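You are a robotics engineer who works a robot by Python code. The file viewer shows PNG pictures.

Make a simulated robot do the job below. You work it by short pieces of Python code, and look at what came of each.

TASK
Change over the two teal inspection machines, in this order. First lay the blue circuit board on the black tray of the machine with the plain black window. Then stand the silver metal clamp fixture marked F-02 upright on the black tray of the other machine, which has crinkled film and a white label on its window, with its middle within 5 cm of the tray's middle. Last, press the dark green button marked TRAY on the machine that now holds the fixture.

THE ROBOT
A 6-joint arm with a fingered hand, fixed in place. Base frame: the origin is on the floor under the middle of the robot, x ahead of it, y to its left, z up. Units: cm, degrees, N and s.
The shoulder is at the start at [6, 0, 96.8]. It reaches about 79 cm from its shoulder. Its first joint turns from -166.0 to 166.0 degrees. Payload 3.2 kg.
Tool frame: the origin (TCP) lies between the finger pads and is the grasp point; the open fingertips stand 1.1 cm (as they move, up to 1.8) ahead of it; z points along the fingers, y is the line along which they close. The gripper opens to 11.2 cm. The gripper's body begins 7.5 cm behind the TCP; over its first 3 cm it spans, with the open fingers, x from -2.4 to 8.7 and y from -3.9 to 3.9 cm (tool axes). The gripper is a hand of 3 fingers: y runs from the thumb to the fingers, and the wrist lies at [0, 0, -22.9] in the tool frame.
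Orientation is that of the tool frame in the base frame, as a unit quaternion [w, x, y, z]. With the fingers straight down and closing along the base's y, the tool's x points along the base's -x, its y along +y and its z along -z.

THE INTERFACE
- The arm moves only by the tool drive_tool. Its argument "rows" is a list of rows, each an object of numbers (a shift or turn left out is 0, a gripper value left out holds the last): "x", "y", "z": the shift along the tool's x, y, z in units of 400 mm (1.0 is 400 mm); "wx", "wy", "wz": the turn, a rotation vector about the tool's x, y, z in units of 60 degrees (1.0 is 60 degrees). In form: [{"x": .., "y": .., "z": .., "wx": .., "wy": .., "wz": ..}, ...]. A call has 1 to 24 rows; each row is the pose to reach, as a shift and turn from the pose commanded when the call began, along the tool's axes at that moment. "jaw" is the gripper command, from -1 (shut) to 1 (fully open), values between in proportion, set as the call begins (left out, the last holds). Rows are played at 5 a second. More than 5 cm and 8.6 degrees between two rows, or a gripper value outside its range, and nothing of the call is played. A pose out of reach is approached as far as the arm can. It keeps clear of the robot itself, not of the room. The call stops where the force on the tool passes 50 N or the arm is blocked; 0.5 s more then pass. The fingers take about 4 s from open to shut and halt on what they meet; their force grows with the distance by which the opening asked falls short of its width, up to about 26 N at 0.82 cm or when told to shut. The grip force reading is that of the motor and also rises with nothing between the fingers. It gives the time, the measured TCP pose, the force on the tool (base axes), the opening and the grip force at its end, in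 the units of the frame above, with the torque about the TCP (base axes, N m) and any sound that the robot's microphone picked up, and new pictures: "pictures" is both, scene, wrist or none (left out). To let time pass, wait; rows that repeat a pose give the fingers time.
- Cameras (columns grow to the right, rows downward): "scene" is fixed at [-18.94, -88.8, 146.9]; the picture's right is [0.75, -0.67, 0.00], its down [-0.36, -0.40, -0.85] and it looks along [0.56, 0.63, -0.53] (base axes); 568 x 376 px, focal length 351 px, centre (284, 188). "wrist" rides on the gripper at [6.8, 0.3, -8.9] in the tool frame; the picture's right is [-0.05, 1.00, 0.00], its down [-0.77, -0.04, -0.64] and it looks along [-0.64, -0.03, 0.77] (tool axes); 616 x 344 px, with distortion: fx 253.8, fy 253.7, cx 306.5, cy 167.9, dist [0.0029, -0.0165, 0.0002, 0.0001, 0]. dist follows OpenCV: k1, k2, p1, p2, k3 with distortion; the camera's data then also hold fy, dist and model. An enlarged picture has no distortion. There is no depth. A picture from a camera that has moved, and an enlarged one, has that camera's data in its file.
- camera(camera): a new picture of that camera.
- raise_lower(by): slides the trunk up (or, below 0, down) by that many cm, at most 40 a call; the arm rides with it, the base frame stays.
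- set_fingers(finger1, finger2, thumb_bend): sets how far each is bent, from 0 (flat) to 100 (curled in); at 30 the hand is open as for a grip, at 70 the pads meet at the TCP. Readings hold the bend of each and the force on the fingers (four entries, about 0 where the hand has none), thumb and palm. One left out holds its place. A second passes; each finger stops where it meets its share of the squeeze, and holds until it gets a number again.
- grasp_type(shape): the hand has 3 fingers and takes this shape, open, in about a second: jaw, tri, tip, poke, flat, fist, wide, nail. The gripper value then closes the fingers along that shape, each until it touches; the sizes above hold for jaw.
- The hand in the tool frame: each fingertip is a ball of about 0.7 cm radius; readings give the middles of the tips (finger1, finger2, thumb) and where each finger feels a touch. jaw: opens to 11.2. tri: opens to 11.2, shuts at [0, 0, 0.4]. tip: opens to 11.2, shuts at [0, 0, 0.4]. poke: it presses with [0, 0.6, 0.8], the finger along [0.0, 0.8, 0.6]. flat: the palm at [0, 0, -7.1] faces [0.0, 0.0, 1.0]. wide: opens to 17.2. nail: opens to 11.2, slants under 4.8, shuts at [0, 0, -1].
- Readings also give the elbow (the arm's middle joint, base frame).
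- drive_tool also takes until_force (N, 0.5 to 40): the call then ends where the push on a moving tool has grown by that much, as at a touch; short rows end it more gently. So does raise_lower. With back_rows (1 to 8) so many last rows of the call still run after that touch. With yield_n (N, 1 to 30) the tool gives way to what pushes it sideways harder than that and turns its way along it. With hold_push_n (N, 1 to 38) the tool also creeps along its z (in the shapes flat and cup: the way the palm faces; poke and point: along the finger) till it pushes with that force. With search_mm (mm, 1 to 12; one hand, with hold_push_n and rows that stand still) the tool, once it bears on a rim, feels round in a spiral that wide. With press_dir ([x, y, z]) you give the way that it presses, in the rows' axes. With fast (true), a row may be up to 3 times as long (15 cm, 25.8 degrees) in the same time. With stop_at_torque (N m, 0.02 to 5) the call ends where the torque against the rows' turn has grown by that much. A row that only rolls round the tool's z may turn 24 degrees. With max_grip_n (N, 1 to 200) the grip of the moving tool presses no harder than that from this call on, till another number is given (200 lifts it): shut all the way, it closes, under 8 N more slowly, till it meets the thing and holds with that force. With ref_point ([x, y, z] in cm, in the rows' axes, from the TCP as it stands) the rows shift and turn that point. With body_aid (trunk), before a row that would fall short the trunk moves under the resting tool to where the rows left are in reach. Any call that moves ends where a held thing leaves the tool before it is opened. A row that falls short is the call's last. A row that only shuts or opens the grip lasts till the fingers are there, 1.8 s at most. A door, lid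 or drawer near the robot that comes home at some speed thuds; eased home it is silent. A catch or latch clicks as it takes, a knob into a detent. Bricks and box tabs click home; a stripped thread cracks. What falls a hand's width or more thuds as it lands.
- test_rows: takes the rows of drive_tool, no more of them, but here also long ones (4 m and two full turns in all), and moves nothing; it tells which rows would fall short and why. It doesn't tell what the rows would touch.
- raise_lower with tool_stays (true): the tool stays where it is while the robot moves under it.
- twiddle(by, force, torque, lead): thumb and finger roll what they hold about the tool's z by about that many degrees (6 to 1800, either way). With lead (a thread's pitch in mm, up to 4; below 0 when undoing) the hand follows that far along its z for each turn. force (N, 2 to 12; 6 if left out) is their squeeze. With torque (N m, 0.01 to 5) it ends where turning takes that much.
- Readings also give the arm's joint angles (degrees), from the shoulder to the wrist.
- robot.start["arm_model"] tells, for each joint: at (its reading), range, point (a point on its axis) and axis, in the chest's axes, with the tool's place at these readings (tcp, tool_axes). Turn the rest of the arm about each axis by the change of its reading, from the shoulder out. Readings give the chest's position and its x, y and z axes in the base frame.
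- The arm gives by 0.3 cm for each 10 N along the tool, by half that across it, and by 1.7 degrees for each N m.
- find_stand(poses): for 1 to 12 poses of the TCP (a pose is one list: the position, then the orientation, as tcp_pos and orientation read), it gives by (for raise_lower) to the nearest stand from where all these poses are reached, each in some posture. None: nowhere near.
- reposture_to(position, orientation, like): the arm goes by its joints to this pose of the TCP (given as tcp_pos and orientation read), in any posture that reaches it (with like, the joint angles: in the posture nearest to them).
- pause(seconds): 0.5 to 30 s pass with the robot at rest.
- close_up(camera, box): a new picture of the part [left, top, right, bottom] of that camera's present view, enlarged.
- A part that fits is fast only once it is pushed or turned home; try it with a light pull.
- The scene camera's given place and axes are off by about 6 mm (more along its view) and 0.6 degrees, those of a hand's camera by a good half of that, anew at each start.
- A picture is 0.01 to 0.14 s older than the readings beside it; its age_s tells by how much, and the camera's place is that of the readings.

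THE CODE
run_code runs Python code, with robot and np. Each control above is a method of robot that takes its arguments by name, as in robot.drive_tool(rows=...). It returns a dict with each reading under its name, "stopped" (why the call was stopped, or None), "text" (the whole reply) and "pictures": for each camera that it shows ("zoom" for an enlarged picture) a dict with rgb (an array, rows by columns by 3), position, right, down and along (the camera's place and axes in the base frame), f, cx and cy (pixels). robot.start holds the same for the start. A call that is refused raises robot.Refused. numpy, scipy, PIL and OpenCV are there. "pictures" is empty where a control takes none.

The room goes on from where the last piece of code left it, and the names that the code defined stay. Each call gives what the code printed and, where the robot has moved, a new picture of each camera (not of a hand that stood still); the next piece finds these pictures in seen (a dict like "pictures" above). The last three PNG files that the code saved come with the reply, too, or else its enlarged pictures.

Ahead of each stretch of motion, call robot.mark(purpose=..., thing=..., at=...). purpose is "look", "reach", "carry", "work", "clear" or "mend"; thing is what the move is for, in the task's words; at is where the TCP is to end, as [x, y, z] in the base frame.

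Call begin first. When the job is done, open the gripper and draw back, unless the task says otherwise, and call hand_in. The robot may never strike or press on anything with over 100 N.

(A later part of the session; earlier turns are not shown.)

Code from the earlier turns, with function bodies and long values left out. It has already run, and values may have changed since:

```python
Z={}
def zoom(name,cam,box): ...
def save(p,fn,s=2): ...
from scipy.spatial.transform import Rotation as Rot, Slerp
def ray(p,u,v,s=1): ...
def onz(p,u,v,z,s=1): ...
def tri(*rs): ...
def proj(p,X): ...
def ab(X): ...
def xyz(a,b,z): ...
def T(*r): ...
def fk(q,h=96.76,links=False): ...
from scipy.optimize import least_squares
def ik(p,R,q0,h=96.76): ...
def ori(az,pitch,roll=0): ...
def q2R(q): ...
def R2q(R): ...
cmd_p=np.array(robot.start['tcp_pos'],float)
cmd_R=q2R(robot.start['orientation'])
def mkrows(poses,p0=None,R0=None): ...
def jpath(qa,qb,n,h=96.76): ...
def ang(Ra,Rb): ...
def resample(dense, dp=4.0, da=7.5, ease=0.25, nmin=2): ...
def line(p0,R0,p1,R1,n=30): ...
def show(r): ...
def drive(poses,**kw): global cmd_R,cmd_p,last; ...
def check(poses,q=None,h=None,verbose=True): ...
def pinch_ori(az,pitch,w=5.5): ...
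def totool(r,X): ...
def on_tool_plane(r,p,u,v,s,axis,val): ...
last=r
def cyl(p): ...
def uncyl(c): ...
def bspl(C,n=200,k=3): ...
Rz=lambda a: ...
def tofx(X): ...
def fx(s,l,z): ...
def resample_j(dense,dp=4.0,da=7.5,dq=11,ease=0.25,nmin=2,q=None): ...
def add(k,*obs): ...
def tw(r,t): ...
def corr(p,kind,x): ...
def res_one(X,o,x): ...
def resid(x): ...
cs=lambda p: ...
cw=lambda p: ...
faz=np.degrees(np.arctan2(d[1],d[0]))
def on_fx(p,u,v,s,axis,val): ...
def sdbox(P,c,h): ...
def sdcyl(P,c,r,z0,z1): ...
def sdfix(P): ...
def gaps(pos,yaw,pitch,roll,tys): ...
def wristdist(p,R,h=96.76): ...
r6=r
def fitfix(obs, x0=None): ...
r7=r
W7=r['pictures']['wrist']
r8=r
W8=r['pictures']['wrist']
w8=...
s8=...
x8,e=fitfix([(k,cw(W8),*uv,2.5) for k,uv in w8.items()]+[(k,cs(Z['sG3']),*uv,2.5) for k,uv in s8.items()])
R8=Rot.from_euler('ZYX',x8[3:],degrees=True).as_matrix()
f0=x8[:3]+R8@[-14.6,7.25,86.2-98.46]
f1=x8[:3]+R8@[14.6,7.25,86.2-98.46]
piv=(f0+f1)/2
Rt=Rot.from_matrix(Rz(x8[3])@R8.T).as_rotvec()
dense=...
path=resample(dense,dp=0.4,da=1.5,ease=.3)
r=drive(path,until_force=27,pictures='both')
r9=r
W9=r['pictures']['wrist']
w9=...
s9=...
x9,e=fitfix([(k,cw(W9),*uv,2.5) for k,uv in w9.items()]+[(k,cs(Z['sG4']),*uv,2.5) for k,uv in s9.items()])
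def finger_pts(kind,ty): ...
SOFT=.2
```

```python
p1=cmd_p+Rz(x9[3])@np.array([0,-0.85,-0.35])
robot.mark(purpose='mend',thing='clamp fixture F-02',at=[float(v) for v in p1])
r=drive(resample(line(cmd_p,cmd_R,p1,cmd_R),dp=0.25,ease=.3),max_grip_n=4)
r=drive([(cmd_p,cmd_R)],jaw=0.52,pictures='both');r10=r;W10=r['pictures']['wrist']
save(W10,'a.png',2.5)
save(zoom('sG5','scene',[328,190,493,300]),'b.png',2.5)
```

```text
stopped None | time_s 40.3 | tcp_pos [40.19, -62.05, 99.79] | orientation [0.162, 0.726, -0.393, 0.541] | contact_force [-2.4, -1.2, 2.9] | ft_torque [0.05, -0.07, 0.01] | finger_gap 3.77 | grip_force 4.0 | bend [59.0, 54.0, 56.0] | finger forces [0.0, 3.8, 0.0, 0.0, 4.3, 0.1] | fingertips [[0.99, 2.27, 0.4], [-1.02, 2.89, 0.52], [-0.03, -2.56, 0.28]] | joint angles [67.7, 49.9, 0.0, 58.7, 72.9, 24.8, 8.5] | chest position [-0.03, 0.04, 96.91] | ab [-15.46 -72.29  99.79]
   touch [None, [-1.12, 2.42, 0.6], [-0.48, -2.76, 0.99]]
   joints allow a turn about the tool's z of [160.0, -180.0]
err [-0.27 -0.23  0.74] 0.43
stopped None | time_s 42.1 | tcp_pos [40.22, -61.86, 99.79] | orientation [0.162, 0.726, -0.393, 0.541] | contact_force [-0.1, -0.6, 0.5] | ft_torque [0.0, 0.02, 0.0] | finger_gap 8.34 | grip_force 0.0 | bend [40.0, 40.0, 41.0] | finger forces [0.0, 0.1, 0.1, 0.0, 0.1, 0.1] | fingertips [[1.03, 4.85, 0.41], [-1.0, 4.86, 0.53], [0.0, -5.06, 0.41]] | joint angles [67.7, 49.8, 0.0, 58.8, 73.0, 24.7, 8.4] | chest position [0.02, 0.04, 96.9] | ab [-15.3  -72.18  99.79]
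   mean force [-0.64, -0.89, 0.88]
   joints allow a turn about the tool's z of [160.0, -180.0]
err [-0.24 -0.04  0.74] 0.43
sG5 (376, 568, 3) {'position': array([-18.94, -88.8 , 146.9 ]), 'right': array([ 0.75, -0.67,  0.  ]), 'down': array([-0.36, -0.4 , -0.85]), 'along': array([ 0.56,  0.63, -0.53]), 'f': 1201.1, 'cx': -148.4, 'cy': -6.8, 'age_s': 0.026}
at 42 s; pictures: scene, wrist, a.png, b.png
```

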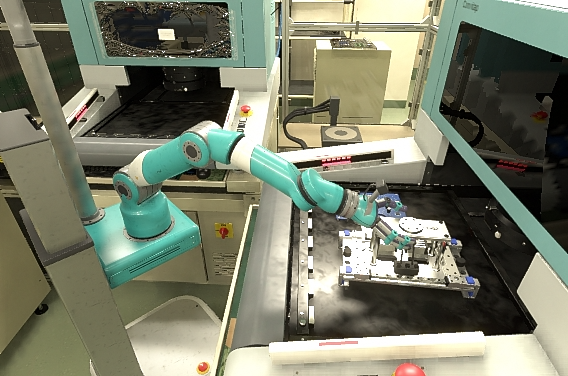

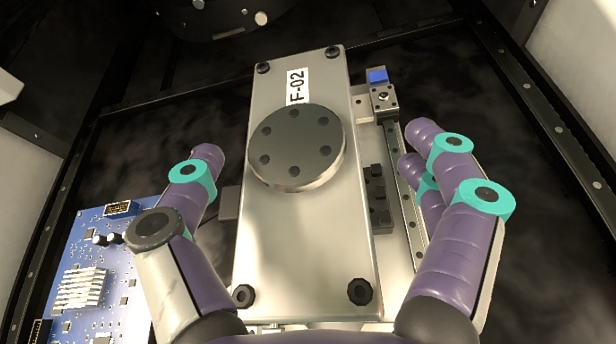

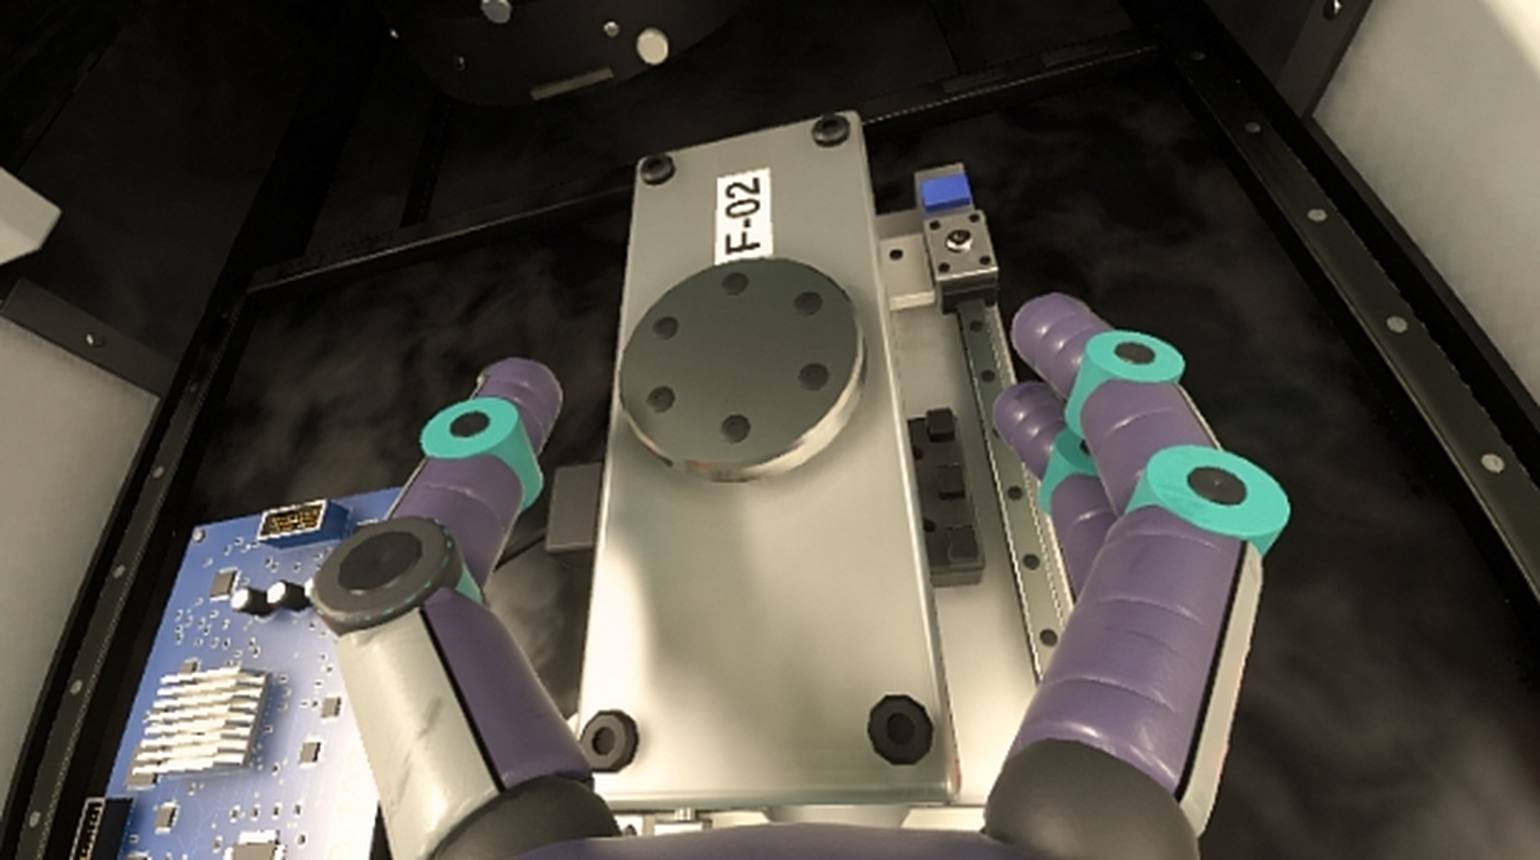

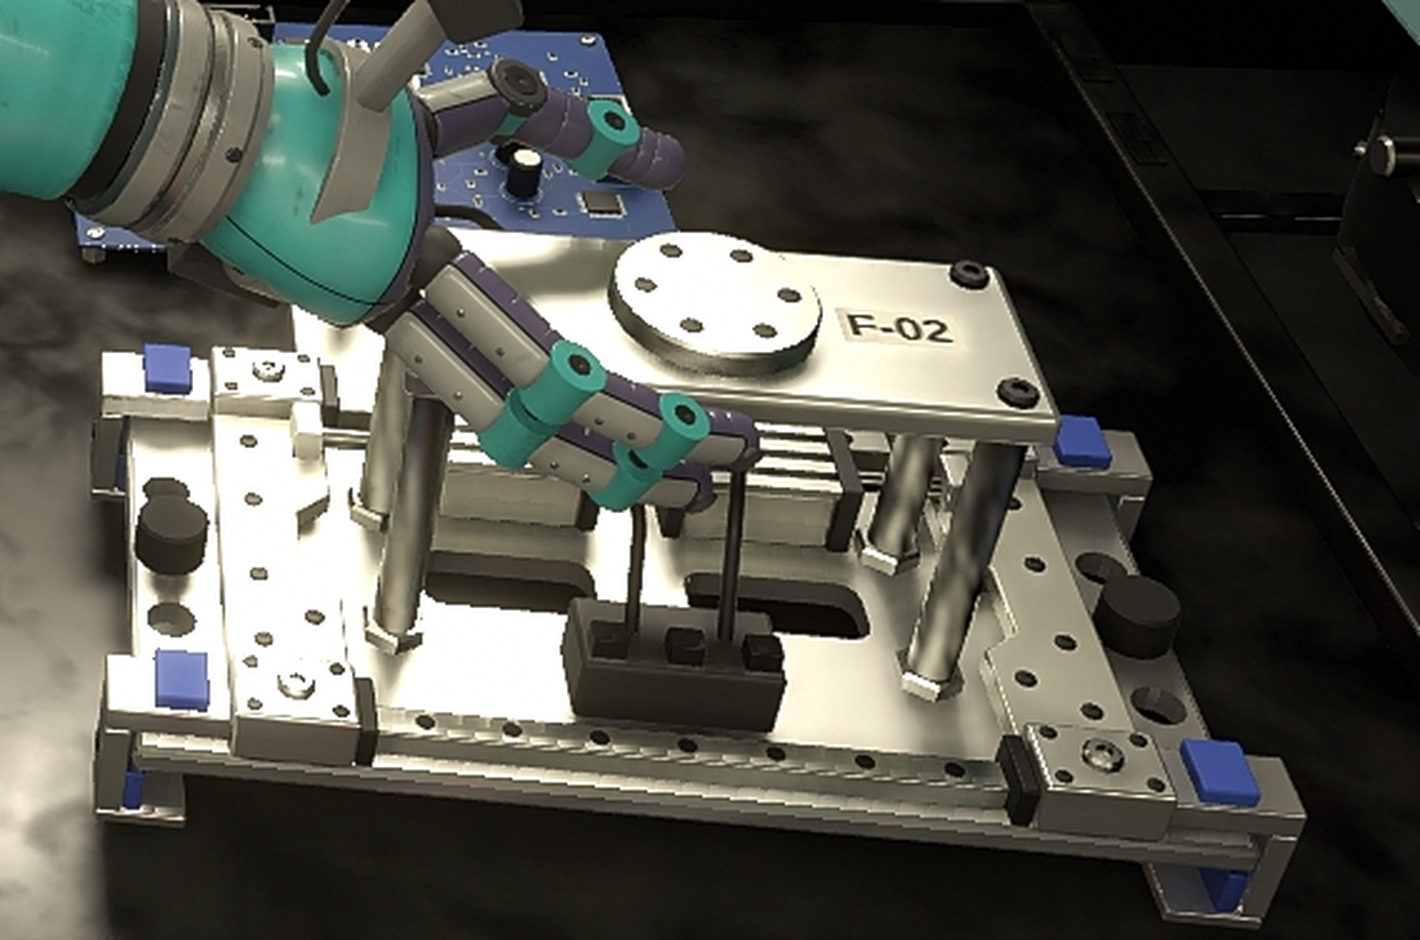

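```python
w10={'top screw NL':(607,741),'sNR':(899,729),'sFL':(655,166),'sFR':(830,127),'d1':(735,428),'d2':(661,399),'d3':(665,326),'d4':(735,282),'d5':(808,302),'d6':(814,376),'cs FR':(960,239)}
s10={'sFL':(969,269),'sFR':(1019,387),'cs FR':(1102,754),'cs NL':(268,369),'carriage screw NR':(296,682),'knob near':(173,524),'knob far':(1142,605)}
xa,e=fitfix([(k,cw(W10),*uv,2.5) for k,uv in w10.items()]);print(tofx(xa[:3]),xa[3]-faz,xa[4:],e)
xb,e=fitfix([(k,cs(Z['sG5']),*uv,2.5) for k,uv in s10.items()]);print(tofx(xb[:3]),xb[3]-faz,xb[4:],e)
t=robot.test_rows(rows=[{'x':0.0}]);print(t['text'])
print([cmd_p+cmd_R@f for f in last['fingertips']]);print([tw(last,f) for f in last['fingertips']])
for rr in (r6,r7,r8,r9,r10): print(fk(np.array(rr['joint angles']),rr['chest position'][2])[0]-rr['tcp_pos'],rr['trunk travel left (down, up)'])
```

```text
[ 0.17 -2.82 98.4 ] 1.059616693467234 [-0.02 -0.06] 0.014260697958528998
[ 0.15 -2.76 98.39] 1.2107624986564929 [-0.08 -0.36] 0.02571533136148584
every row is in reach
fingertips at the last pose, as now bent (base frame): [[37.2, -65.7, 98.7], [37.0, -65.0, 96.8], [44.4, -59.0, 99.7]]
[array([ 37.21, -65.58,  98.95]), array([ 37.06, -64.87,  97.05]), array([ 44.51, -58.86,  99.82])]
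[array([ 36.98, -65.64,  99.66]), array([ 36.84, -64.92,  97.76]), array([ 44.26, -58.9 , 100.6 ])]
[0.02 0.06 0.04] [-45.1, 13.9]
[-0.13  0.   -0.12] [-45.1, 13.9]
[-0.15  0.14  0.21] [-45.1, 13.9]
[-0.17  0.08  0.11] [-45.1, 13.9]
[ 0.03 -0.11  0.23] [-45.1, 13.9]
at 42 s; pictures: scene, wrist
```

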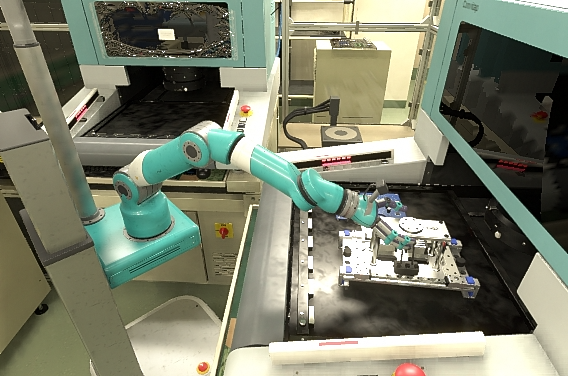

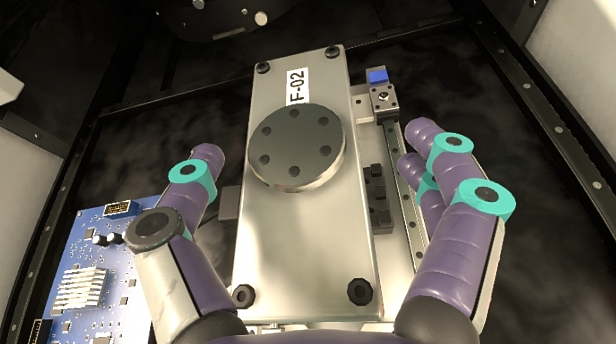

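```python
def sync():
    global cmd_p,cmd_R
    key='fingertips at the last pose, as now bent (base frame)'
    A=[];Bb=[]
    for d in ([0,0,0],[0,0,-.5],[.5,0,-.5],[0,.5,-.5],[0,-.5,-.5]):
        t=robot.test_rows(rows=[dict(x=d[0],y=d[1],z=d[2])])
        if key in t:
            A+=[np.array(f)+40*np.array(d) for f in last['fingertips']];Bb+=t[key]
    A=np.array(A);Bb=np.array(Bb)
    R,e=Rot.align_vectors(Bb-Bb.mean(0),A-A.mean(0));R=R.as_matrix();p=Bb.mean(0)-R@A.mean(0)
    print('sync',len(A),round(e,2),p-cmd_p,round(ang(R,cmd_R),2))
    if e<0.8 and len(A)>6: cmd_p,cmd_R=p,R
sync()
fc=np.array([xa[0],xa[1],0]);faz=xa[3]+.05
st=tofx(cmd_p);print(st,tofx(last['tcp_pos']))
gpos=np.array([-1.15,0.15,97.3]);gR=ori(faz-1.5,24,-8.5);gp=fx(*gpos)
sl=Slerp([0,1],Rot.from_matrix([cmd_R,gR]))
dense=[]
for t in np.linspace(0,1,31):
    p=cmd_p+(gp-cmd_p)*np.array([1-(1-t)**2]*2+[t**1.7]);dense.append((p,sl(1-(1-t)**1.3).as_matrix()))
def gaps_at(p,R,tys):
    Rl=Rz(-faz)@R;z=Rl[:,2];yaw=np.degrees(np.arctan2(z[1],z[0]));pitch=np.degrees(np.arcsin(-z[2]))
    M=ori(yaw,pitch).T@Rl;roll=np.degrees(np.arctan2(M[1,0],M[0,0]))
    return gaps(tofx(p)+[0,0,.06],yaw,pitch,roll,tys),(round(yaw,1),round(pitch,1),round(roll,1))
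SOFT=0
for p,R in dense[::5]:
    g,o=gaps_at(p,R,{'th':5.05,'f1':4.85,'f2':4.85});print(tofx(p),o,' '.join('%s %.2f'%(k,v[0]) for k,v in g.items()))
SOFT=.2
for tt,tf in ((3.1,2.6),(2.8,2.2),(2.4,1.8),(2,1.4)):
    g,o=gaps_at(gp,gR,{'th':tt,'f1':3.7,'f2':tf});print(tt,tf,' '.join('%s %.2f@%.1f'%(k,v[0],v[1][0]) for k,v in g.items()))
path=resample_j(dense,dp=.5,da=3,ease=.3);check(path)
```

```text
sync 15 0.18 [-0.06 -0.12 -0.18] 0.55
[-1.25 -0.79 98.86] [-1.42 -0.87 99.79]
[-1.25 -0.79 98.86] (np.float64(3.8), np.float64(21.6), np.float64(11.9)) th prox 1.76 th tip 0.60 f1 prox 2.25 f1 tip 1.89 f2 prox 0.62 f2 tip 1.77 palm 0.87 block 2.71
[-1.22 -0.5  98.79] (np.float64(2.7), np.float64(22.3), np.float64(7.6)) th prox 1.54 th tip 0.70 f1 prox 2.23 f1 tip 1.60 f2 prox 0.60 f2 tip 1.53 palm 0.86 block 2.69
[-1.19 -0.27 98.62] (np.float64(1.7), np.float64(22.8), np.float64(3.6)) th prox 1.26 th tip 0.91 f1 prox 2.17 f1 tip 1.35 f2 prox 0.55 f2 tip 1.35 palm 0.84 block 2.63
[-1.17 -0.08 98.38] (np.float64(0.8), np.float64(23.2), np.float64(-0.2)) th prox 0.95 th tip 1.09 f1 prox 2.07 f1 tip 1.14 f2 prox 0.44 f2 tip 1.23 palm 0.77 block 2.56
[-1.16  0.05 98.08] (np.float64(-0.2), np.float64(23.6), np.float64(-3.6)) th prox 0.61 th tip 1.19 f1 prox 1.92 f1 tip 0.94 f2 prox 0.26 f2 tip 1.17 palm 0.68 block 2.47
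[-1.15  0.12 97.72] (np.float64(-0.9), np.float64(23.8), np.float64(-6.5)) th prox 0.28 th tip 1.25 f1 prox 1.70 f1 tip 0.79 f2 prox 0.05 f2 tip 1.08 palm 0.50 block 2.39
[-1.15  0.15 97.3 ] (np.float64(-1.5), np.float64(24.0), np.float64(-8.5)) th prox -0.06 th tip 1.29 f1 prox 1.41 f1 tip 0.72 f2 prox -0.22 f2 tip 1.02 palm 0.32 block 2.36
3.1 2.6 th prox 0.07@-7.1 th tip 0.42@-2.5 f1 prox 1.57@-5.1 f1 tip -0.22@-0.3 f2 prox -0.16@-7.0 f2 tip 0.29@-2.8 palm 0.32@-8.2 block 2.36@-10.2
2.8 2.2 th prox 0.04@-7.0 th tip 0.21@-2.4 f1 prox 1.57@-5.1 f1 tip -0.22@-0.3 f2 prox -0.20@-7.0 f2 tip 0.04@-3.0 palm 0.32@-8.2 block 2.36@-10.2
2.4 1.8 th prox -0.02@-6.7 th tip -0.06@-2.7 f1 prox 1.57@-5.1 f1 tip -0.22@-0.3 f2 prox -0.25@-7.0 f2 tip -0.16@-3.3 palm 0.32@-8.2 block 2.36@-10.2
2 1.4 th prox -0.09@-6.6 th tip -0.28@-3.0 f1 prox 1.57@-5.1 f1 tip -0.22@-0.3 f2 prox -0.29@-6.9 f2 tip -0.32@-3.6 palm 0.32@-8.2 block 2.36@-10.2
[-15.19 -72.37  98.86] [67. 50.  0. 60. 76. 24.  6.] 0.0
[-15.09 -72.39  98.84] [67. 50.  0. 60. 75. 23.  5.] 0.0
[-14.93 -72.42  98.78] [67. 50.  0. 60. 74. 22.  5.] 0.0
[-14.75 -72.45  98.65] [66. 50.  0. 60. 73. 21.  3.] 0.0
[-14.59 -72.47  98.47] [66. 50.  0. 61. 73. 19.  2.] 0.0
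[-14.46 -72.5   98.24] [65. 50.  0. 61. 73. 18.  0.] 0.0
[-14.37 -72.51  97.93] [65. 50.  0. 62. 73. 16. -2.] 0.0
[-14.32 -72.52  97.61] [64. 50.  0. 62. 74. 15. -5.] 0.0
[-14.3  -72.52  97.38] [64. 50.  0. 62. 75. 15. -7.] 0.0
[-14.3  -72.52  97.3 ] [64. 50.  0. 62. 76. 15. -7.] 0.0
at 42 s; pictures: scene, wrist
```

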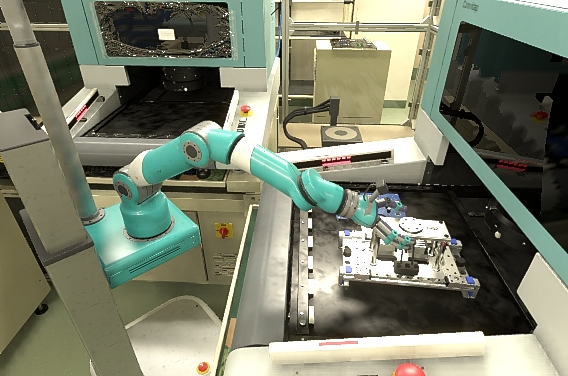

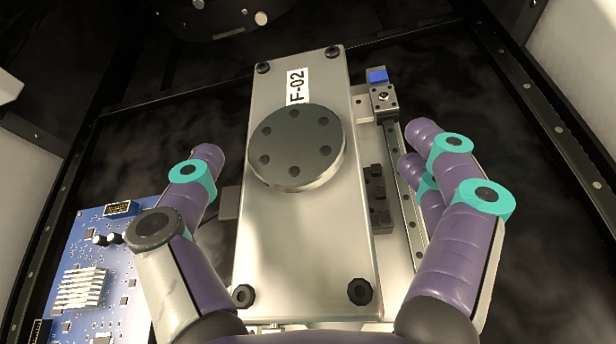

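```python
gpos=np.array([-1.15,0.1,97.42]);gR=ori(faz-1.5,24,-10);gp=fx(*gpos)
sl=Slerp([0,1],Rot.from_matrix([cmd_R,gR]))
dense=[(cmd_p+(gp-cmd_p)*np.array([1-(1-t)**2]*2+[t**1.7]),sl(1-(1-t)**1.3).as_matrix()) for t in np.linspace(0,1,31)]
path=resample_j(dense,dp=.5,da=3,ease=.3)
robot.mark(purpose='mend',thing='clamp fixture F-02',at=[float(v) for v in gp])
r=drive(path,until_force=6,max_grip_n=200,pictures='both');r11=r;W11=r['pictures']['wrist']
print(tofx(r['tcp_pos']),[tofx(tw(r,t)) for t in r['fingertips']])
SOFT=0
g,o=gaps_at(np.array(r['tcp_pos']),q2R(r['orientation']),{'th':5.05,'f1':4.85,'f2':4.85});print(o,' '.join('%s %.2f'%(k,v[0]) for k,v in g.items()))
save(W11,'a.png',2.5)
save(zoom('sG6','scene',[340,188,455,264]),'b.png',2.5)
```

```text
stopped None | time_s 44.7 | tcp_pos [41.27, -61.42, 97.46] | orientation [0.274, 0.787, -0.292, 0.469] | contact_force [0.5, 0.1, 1.9] | ft_torque [0.05, 0.02, -0.05] | finger_gap 8.38 | grip_force 0.1 | bend [39.0, 40.0, 41.0] | finger forces [0.0, 0.2, 0.0, 0.0, 0.8, 0.0] | fingertips [[1.03, 4.85, 0.41], [-1.0, 4.86, 0.53], [0.0, -5.06, 0.41]] | joint angles [64.1, 49.7, 0.0, 62.1, 73.7, 14.6, -6.2] | chest position [0.02, 0.05, 96.91] | ab [-14.25 -72.61  97.46]
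   touch [None, None, [-0.75, -3.01, -6.14]]
   joints allow a turn about the tool's z of [180.0, -170.0]
err [0.14 0.01 0.04] 0.26
[-1.07  0.21 97.46] [array([-0.07, -4.42, 98.98]), array([-0.79, -4.76, 97.11]), array([-0.91,  5.19, 96.5 ])]
(np.float64(-1.7), np.float64(24.2), np.float64(-9.9)) th prox 0.06 th tip 1.34 f1 prox 1.62 f1 tip 0.62 f2 prox -0.05 f2 tip 0.97 palm 0.30 block 2.27
sG6 (376, 568, 3) {'position': array([-18.94, -88.8 , 146.9 ]), 'right': array([ 0.75, -0.67,  0.  ]), 'down': array([-0.36, -0.4 , -0.85]), 'along': array([ 0.56,  0.63, -0.53]), 'f': 1735.5, 'cx': -276.6, 'cy': 0.3, 'age_s': 0.036}
at 45 s; pictures: scene, wrist, a.png, b.png
```

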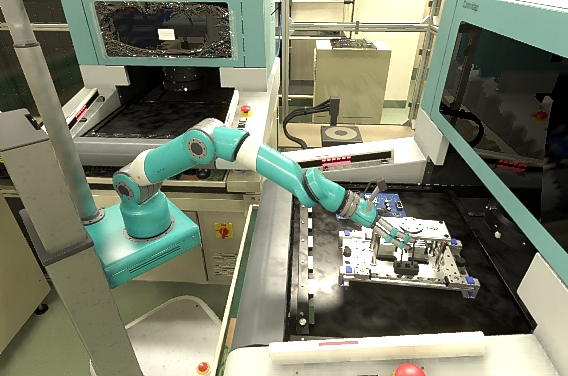

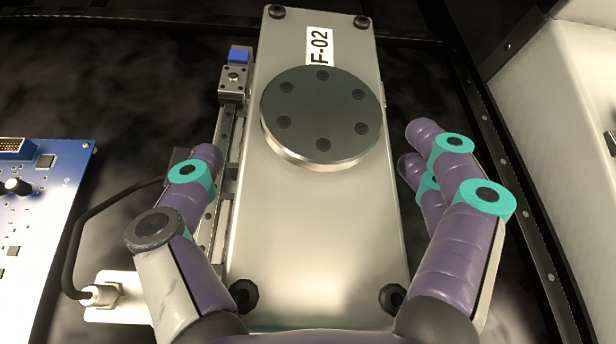

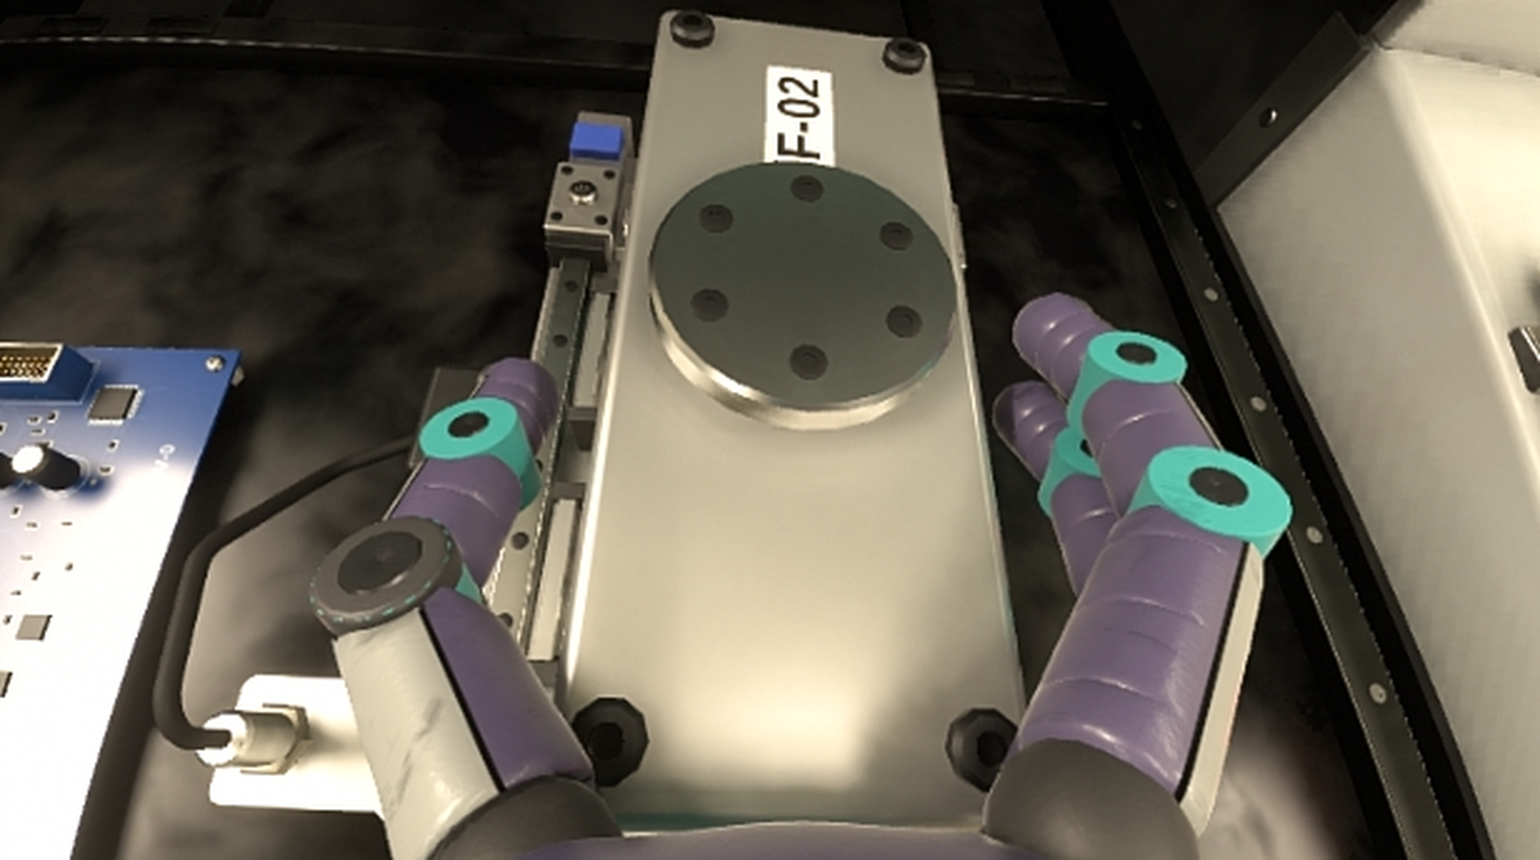

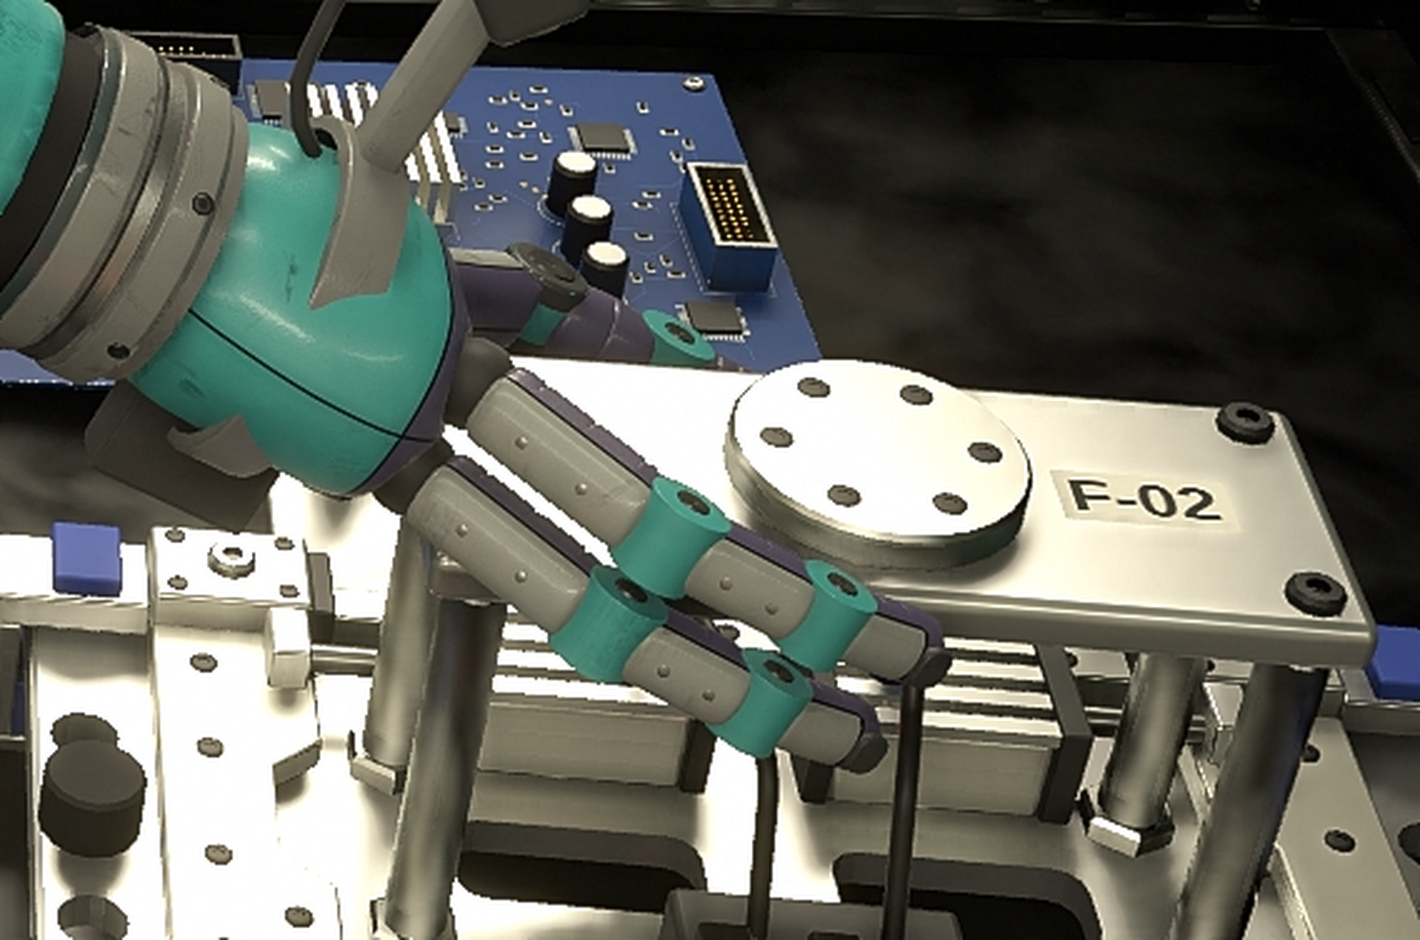

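```python
def report(r):
    print('tcp',tofx(r['tcp_pos']),'tips',[tofx(tw(r,t)) for t in r['fingertips']],'touch',[tofx(tw(r,t)) if t else None for t in r.get('touch',[])],'torque',Rz(-faz)@r['ft_torque'])
r=drive([(cmd_p,cmd_R)],jaw=-1,pictures='both');r12=r;W12=r['pictures']['wrist'];report(r)
save(W12,'a.png',2.5)
save(zoom('sG7','scene',[340,188,455,264]),'b.png',2.5)
```

```text
stopped None | time_s 47.6 | tcp_pos [41.12, -61.32, 97.24] | orientation [0.279, 0.791, -0.29, 0.46] | contact_force [3.0, -5.2, 6.7] | ft_torque [0.39, 0.95, -0.27] | finger_gap 4.63 | grip_force 25.7 | bend [47.0, 58.0, 55.0] | finger forces [16.9, 18.7, 0.0, 0.1, 42.6, 0.1] | fingertips [[0.99, 3.89, 0.46], [-1.05, 2.46, 0.17], [-0.05, -2.41, 0.13]] | joint angles [63.8, 49.2, 0.0, 62.8, 70.7, 13.6, -3.5] | chest position [0.07, -0.03, 96.87] | ab [-14.28 -72.44  97.24]
   mean force [0.89, -0.66, 1.56]
   touch [[1.0, 3.44, 0.4], [-1.34, 3.39, -5.12], [0.38, -2.96, -1.74]]
   joints allow a turn about the tool's z of [180.0, -170.0]
err [-0.01  0.11 -0.18] 1.4
tcp [-1.24  0.16 97.24] tips [array([-0.25, -3.51, 98.61]), array([-1.43, -2.45, 96.66]), array([-1.24,  2.52, 96.72])] touch [array([-0.32, -3.06, 98.56]), array([-6.31, -3.21, 98.79]), array([-2.78,  3.21, 97.79])] torque [-0.46  0.92 -0.27]
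sG7 (376, 568, 3) {'position': array([-18.94, -88.8 , 146.9 ]), 'right': array([ 0.75, -0.67,  0.  ]), 'down': array([-0.36, -0.4 , -0.85]), 'along': array([ 0.56,  0.63, -0.53]), 'f': 1735.5, 'cx': -276.6, 'cy': 0.3, 'age_s': 0.047}
at 48 s; pictures: scene, wrist, a.png, b.png
```

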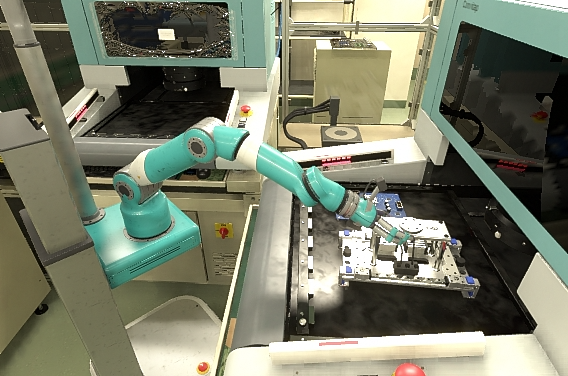

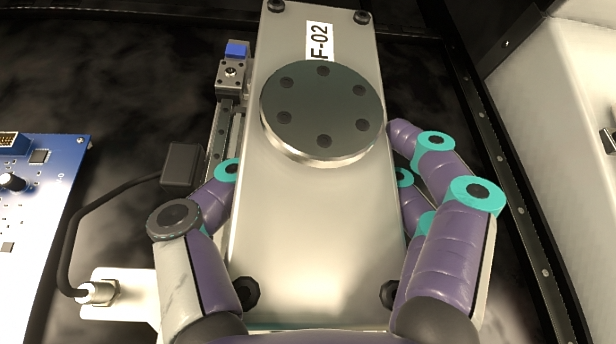

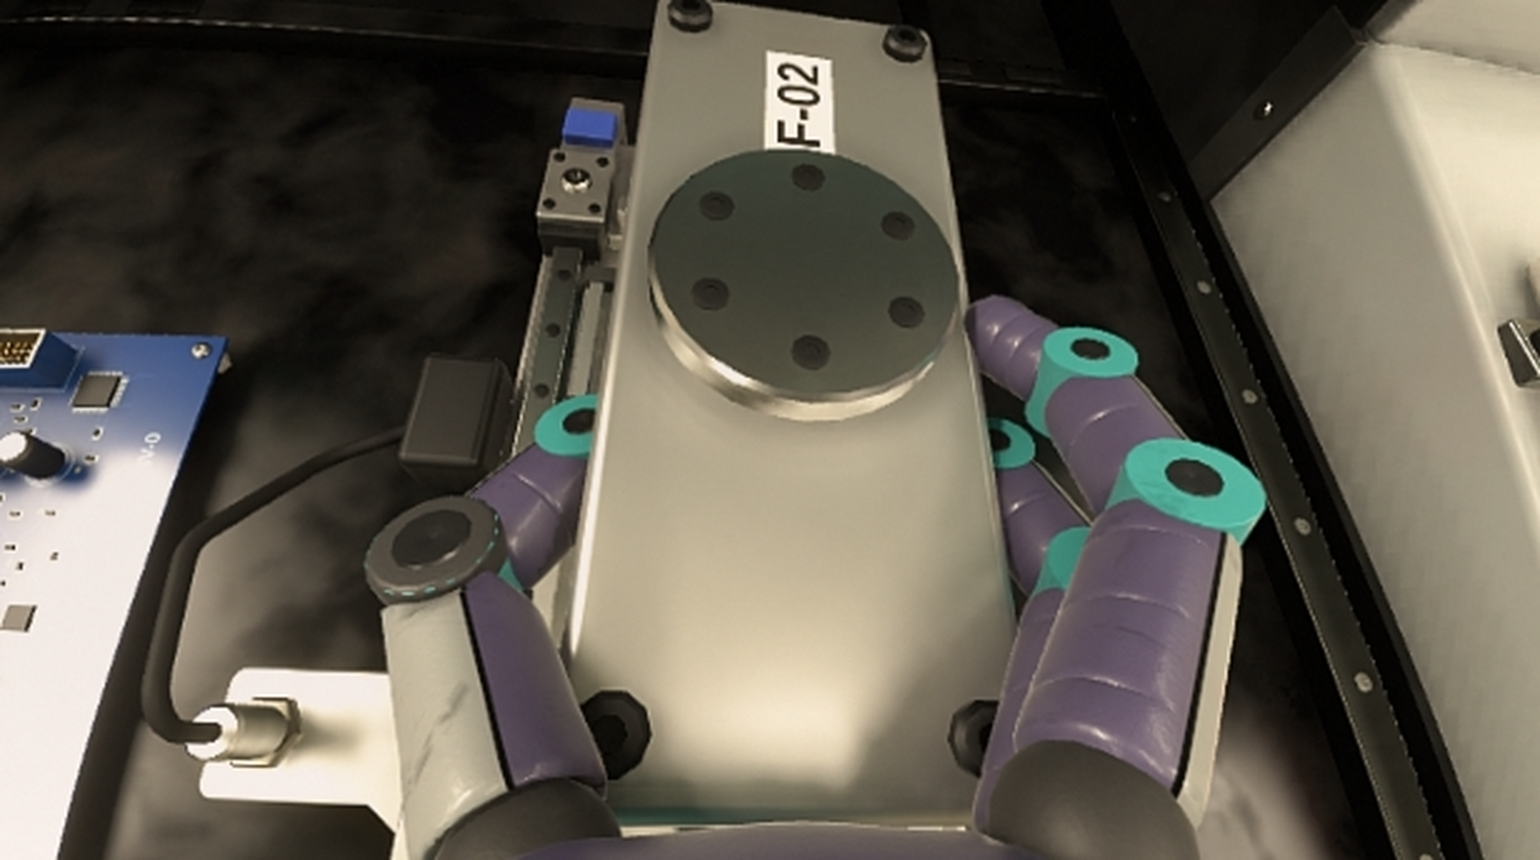

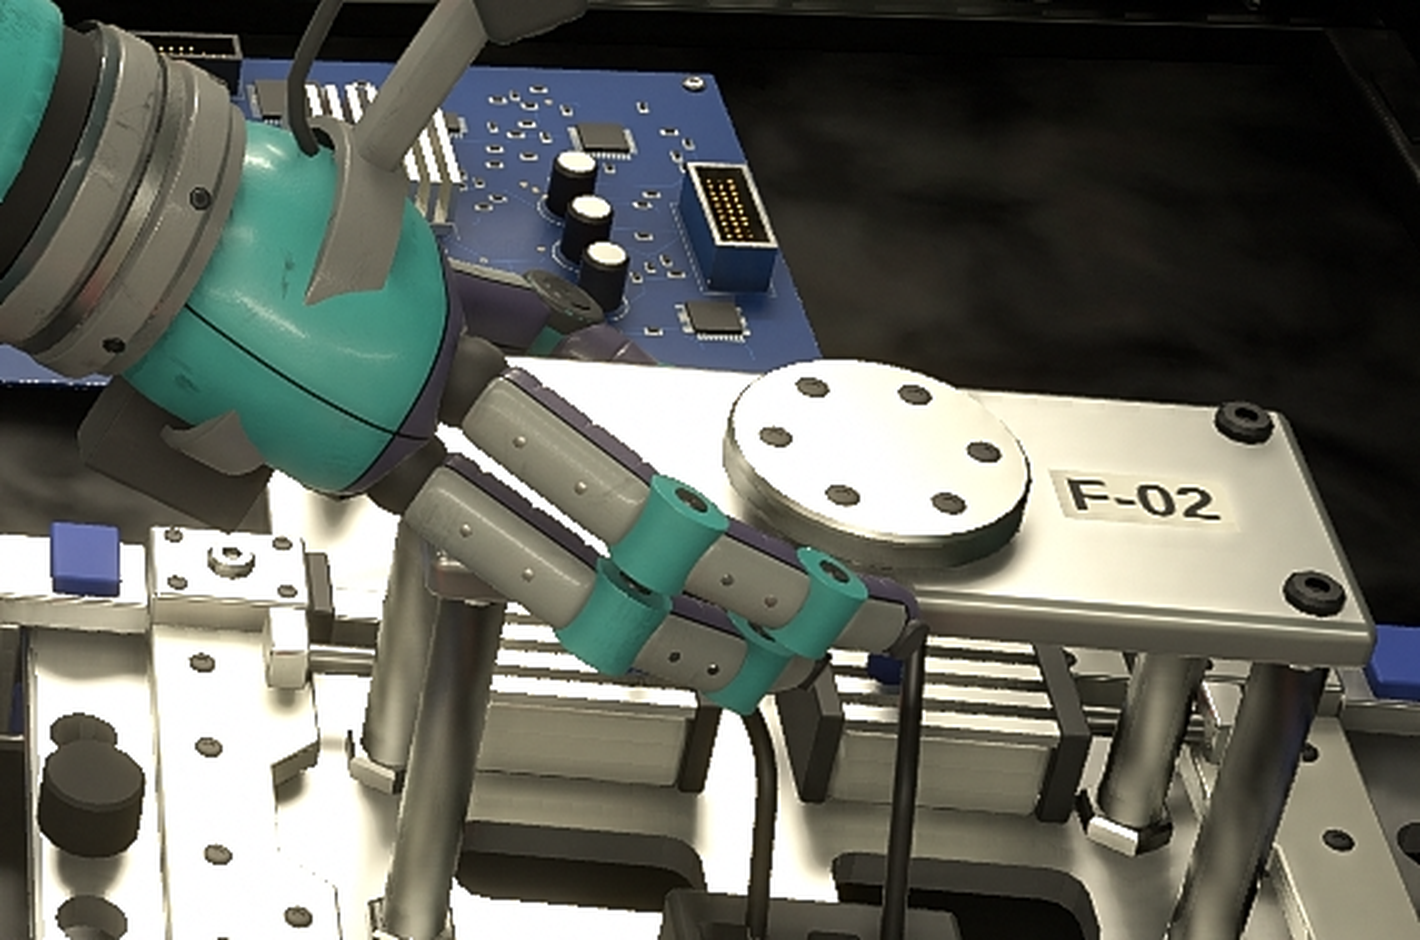

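```python
robot.mark(purpose='carry',thing='clamp fixture F-02',at=[float(v) for v in uncyl([58.5,76.4,95.0])])
p1=cmd_p+[0,0,2.0]
r=drive(resample(line(cmd_p,cmd_R,p1,cmd_R),dp=0.5,ease=.3),pictures='both');r13=r;W13=r['pictures']['wrist'];report(r)
save(W13,'a.png',2.5)
save(zoom('sG8','scene',[328,185,493,295]),'b.png',2.5)
```

```text
stopped None | time_s 50.1 | tcp_pos [41.08, -61.45, 99.46] | orientation [0.273, 0.789, -0.29, 0.468] | contact_force [-0.3, -0.3, -24.5] | ft_torque [0.08, 0.36, -0.03] | finger_gap 4.5 | grip_force 25.9 | bend [47.0, 59.0, 55.0] | finger forces [16.1, 21.5, 0.1, 0.1, 45.8, 0.0] | fingertips [[1.03, 3.72, 0.57], [-0.95, 2.36, 0.29], [-0.01, -2.35, 0.09]] | joint angles [64.2, 47.9, 0.0, 60.5, 59.1, 16.3, 7.6] | chest position [0.25, -0.26, 96.83] | ab [-14.4  -72.5   99.46]
   touch [[1.0, 3.56, 0.38], [-1.32, 3.4, -4.84], [0.38, -2.99, -1.83]]
   joints allow a turn about the tool's z of [160.0, -180.0]
err [-0.05 -0.02  0.04] 0.41
tcp [-1.17  0.05 99.46] tips [array([ -0.05,  -3.46, 100.74]), array([-1.18, -2.44, 98.86]), array([-1.2 ,  2.36, 99.04])] touch [array([ -0.24,  -3.31, 100.77]), array([ -5.96,  -3.41, 100.82]), array([ -2.82,   3.1 , 100.08])] torque [-0.22  0.3  -0.03]
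sG8 (376, 568, 3) {'position': array([-18.94, -88.8 , 146.9 ]), 'right': array([ 0.75, -0.67,  0.  ]), 'down': array([-0.36, -0.4 , -0.85]), 'along': array([ 0.56,  0.63, -0.53]), 'f': 1201.1, 'cx': -148.4, 'cy': 10.3, 'age_s': 0.039}
at 50 s; pictures: scene, wrist, a.png, b.png
```

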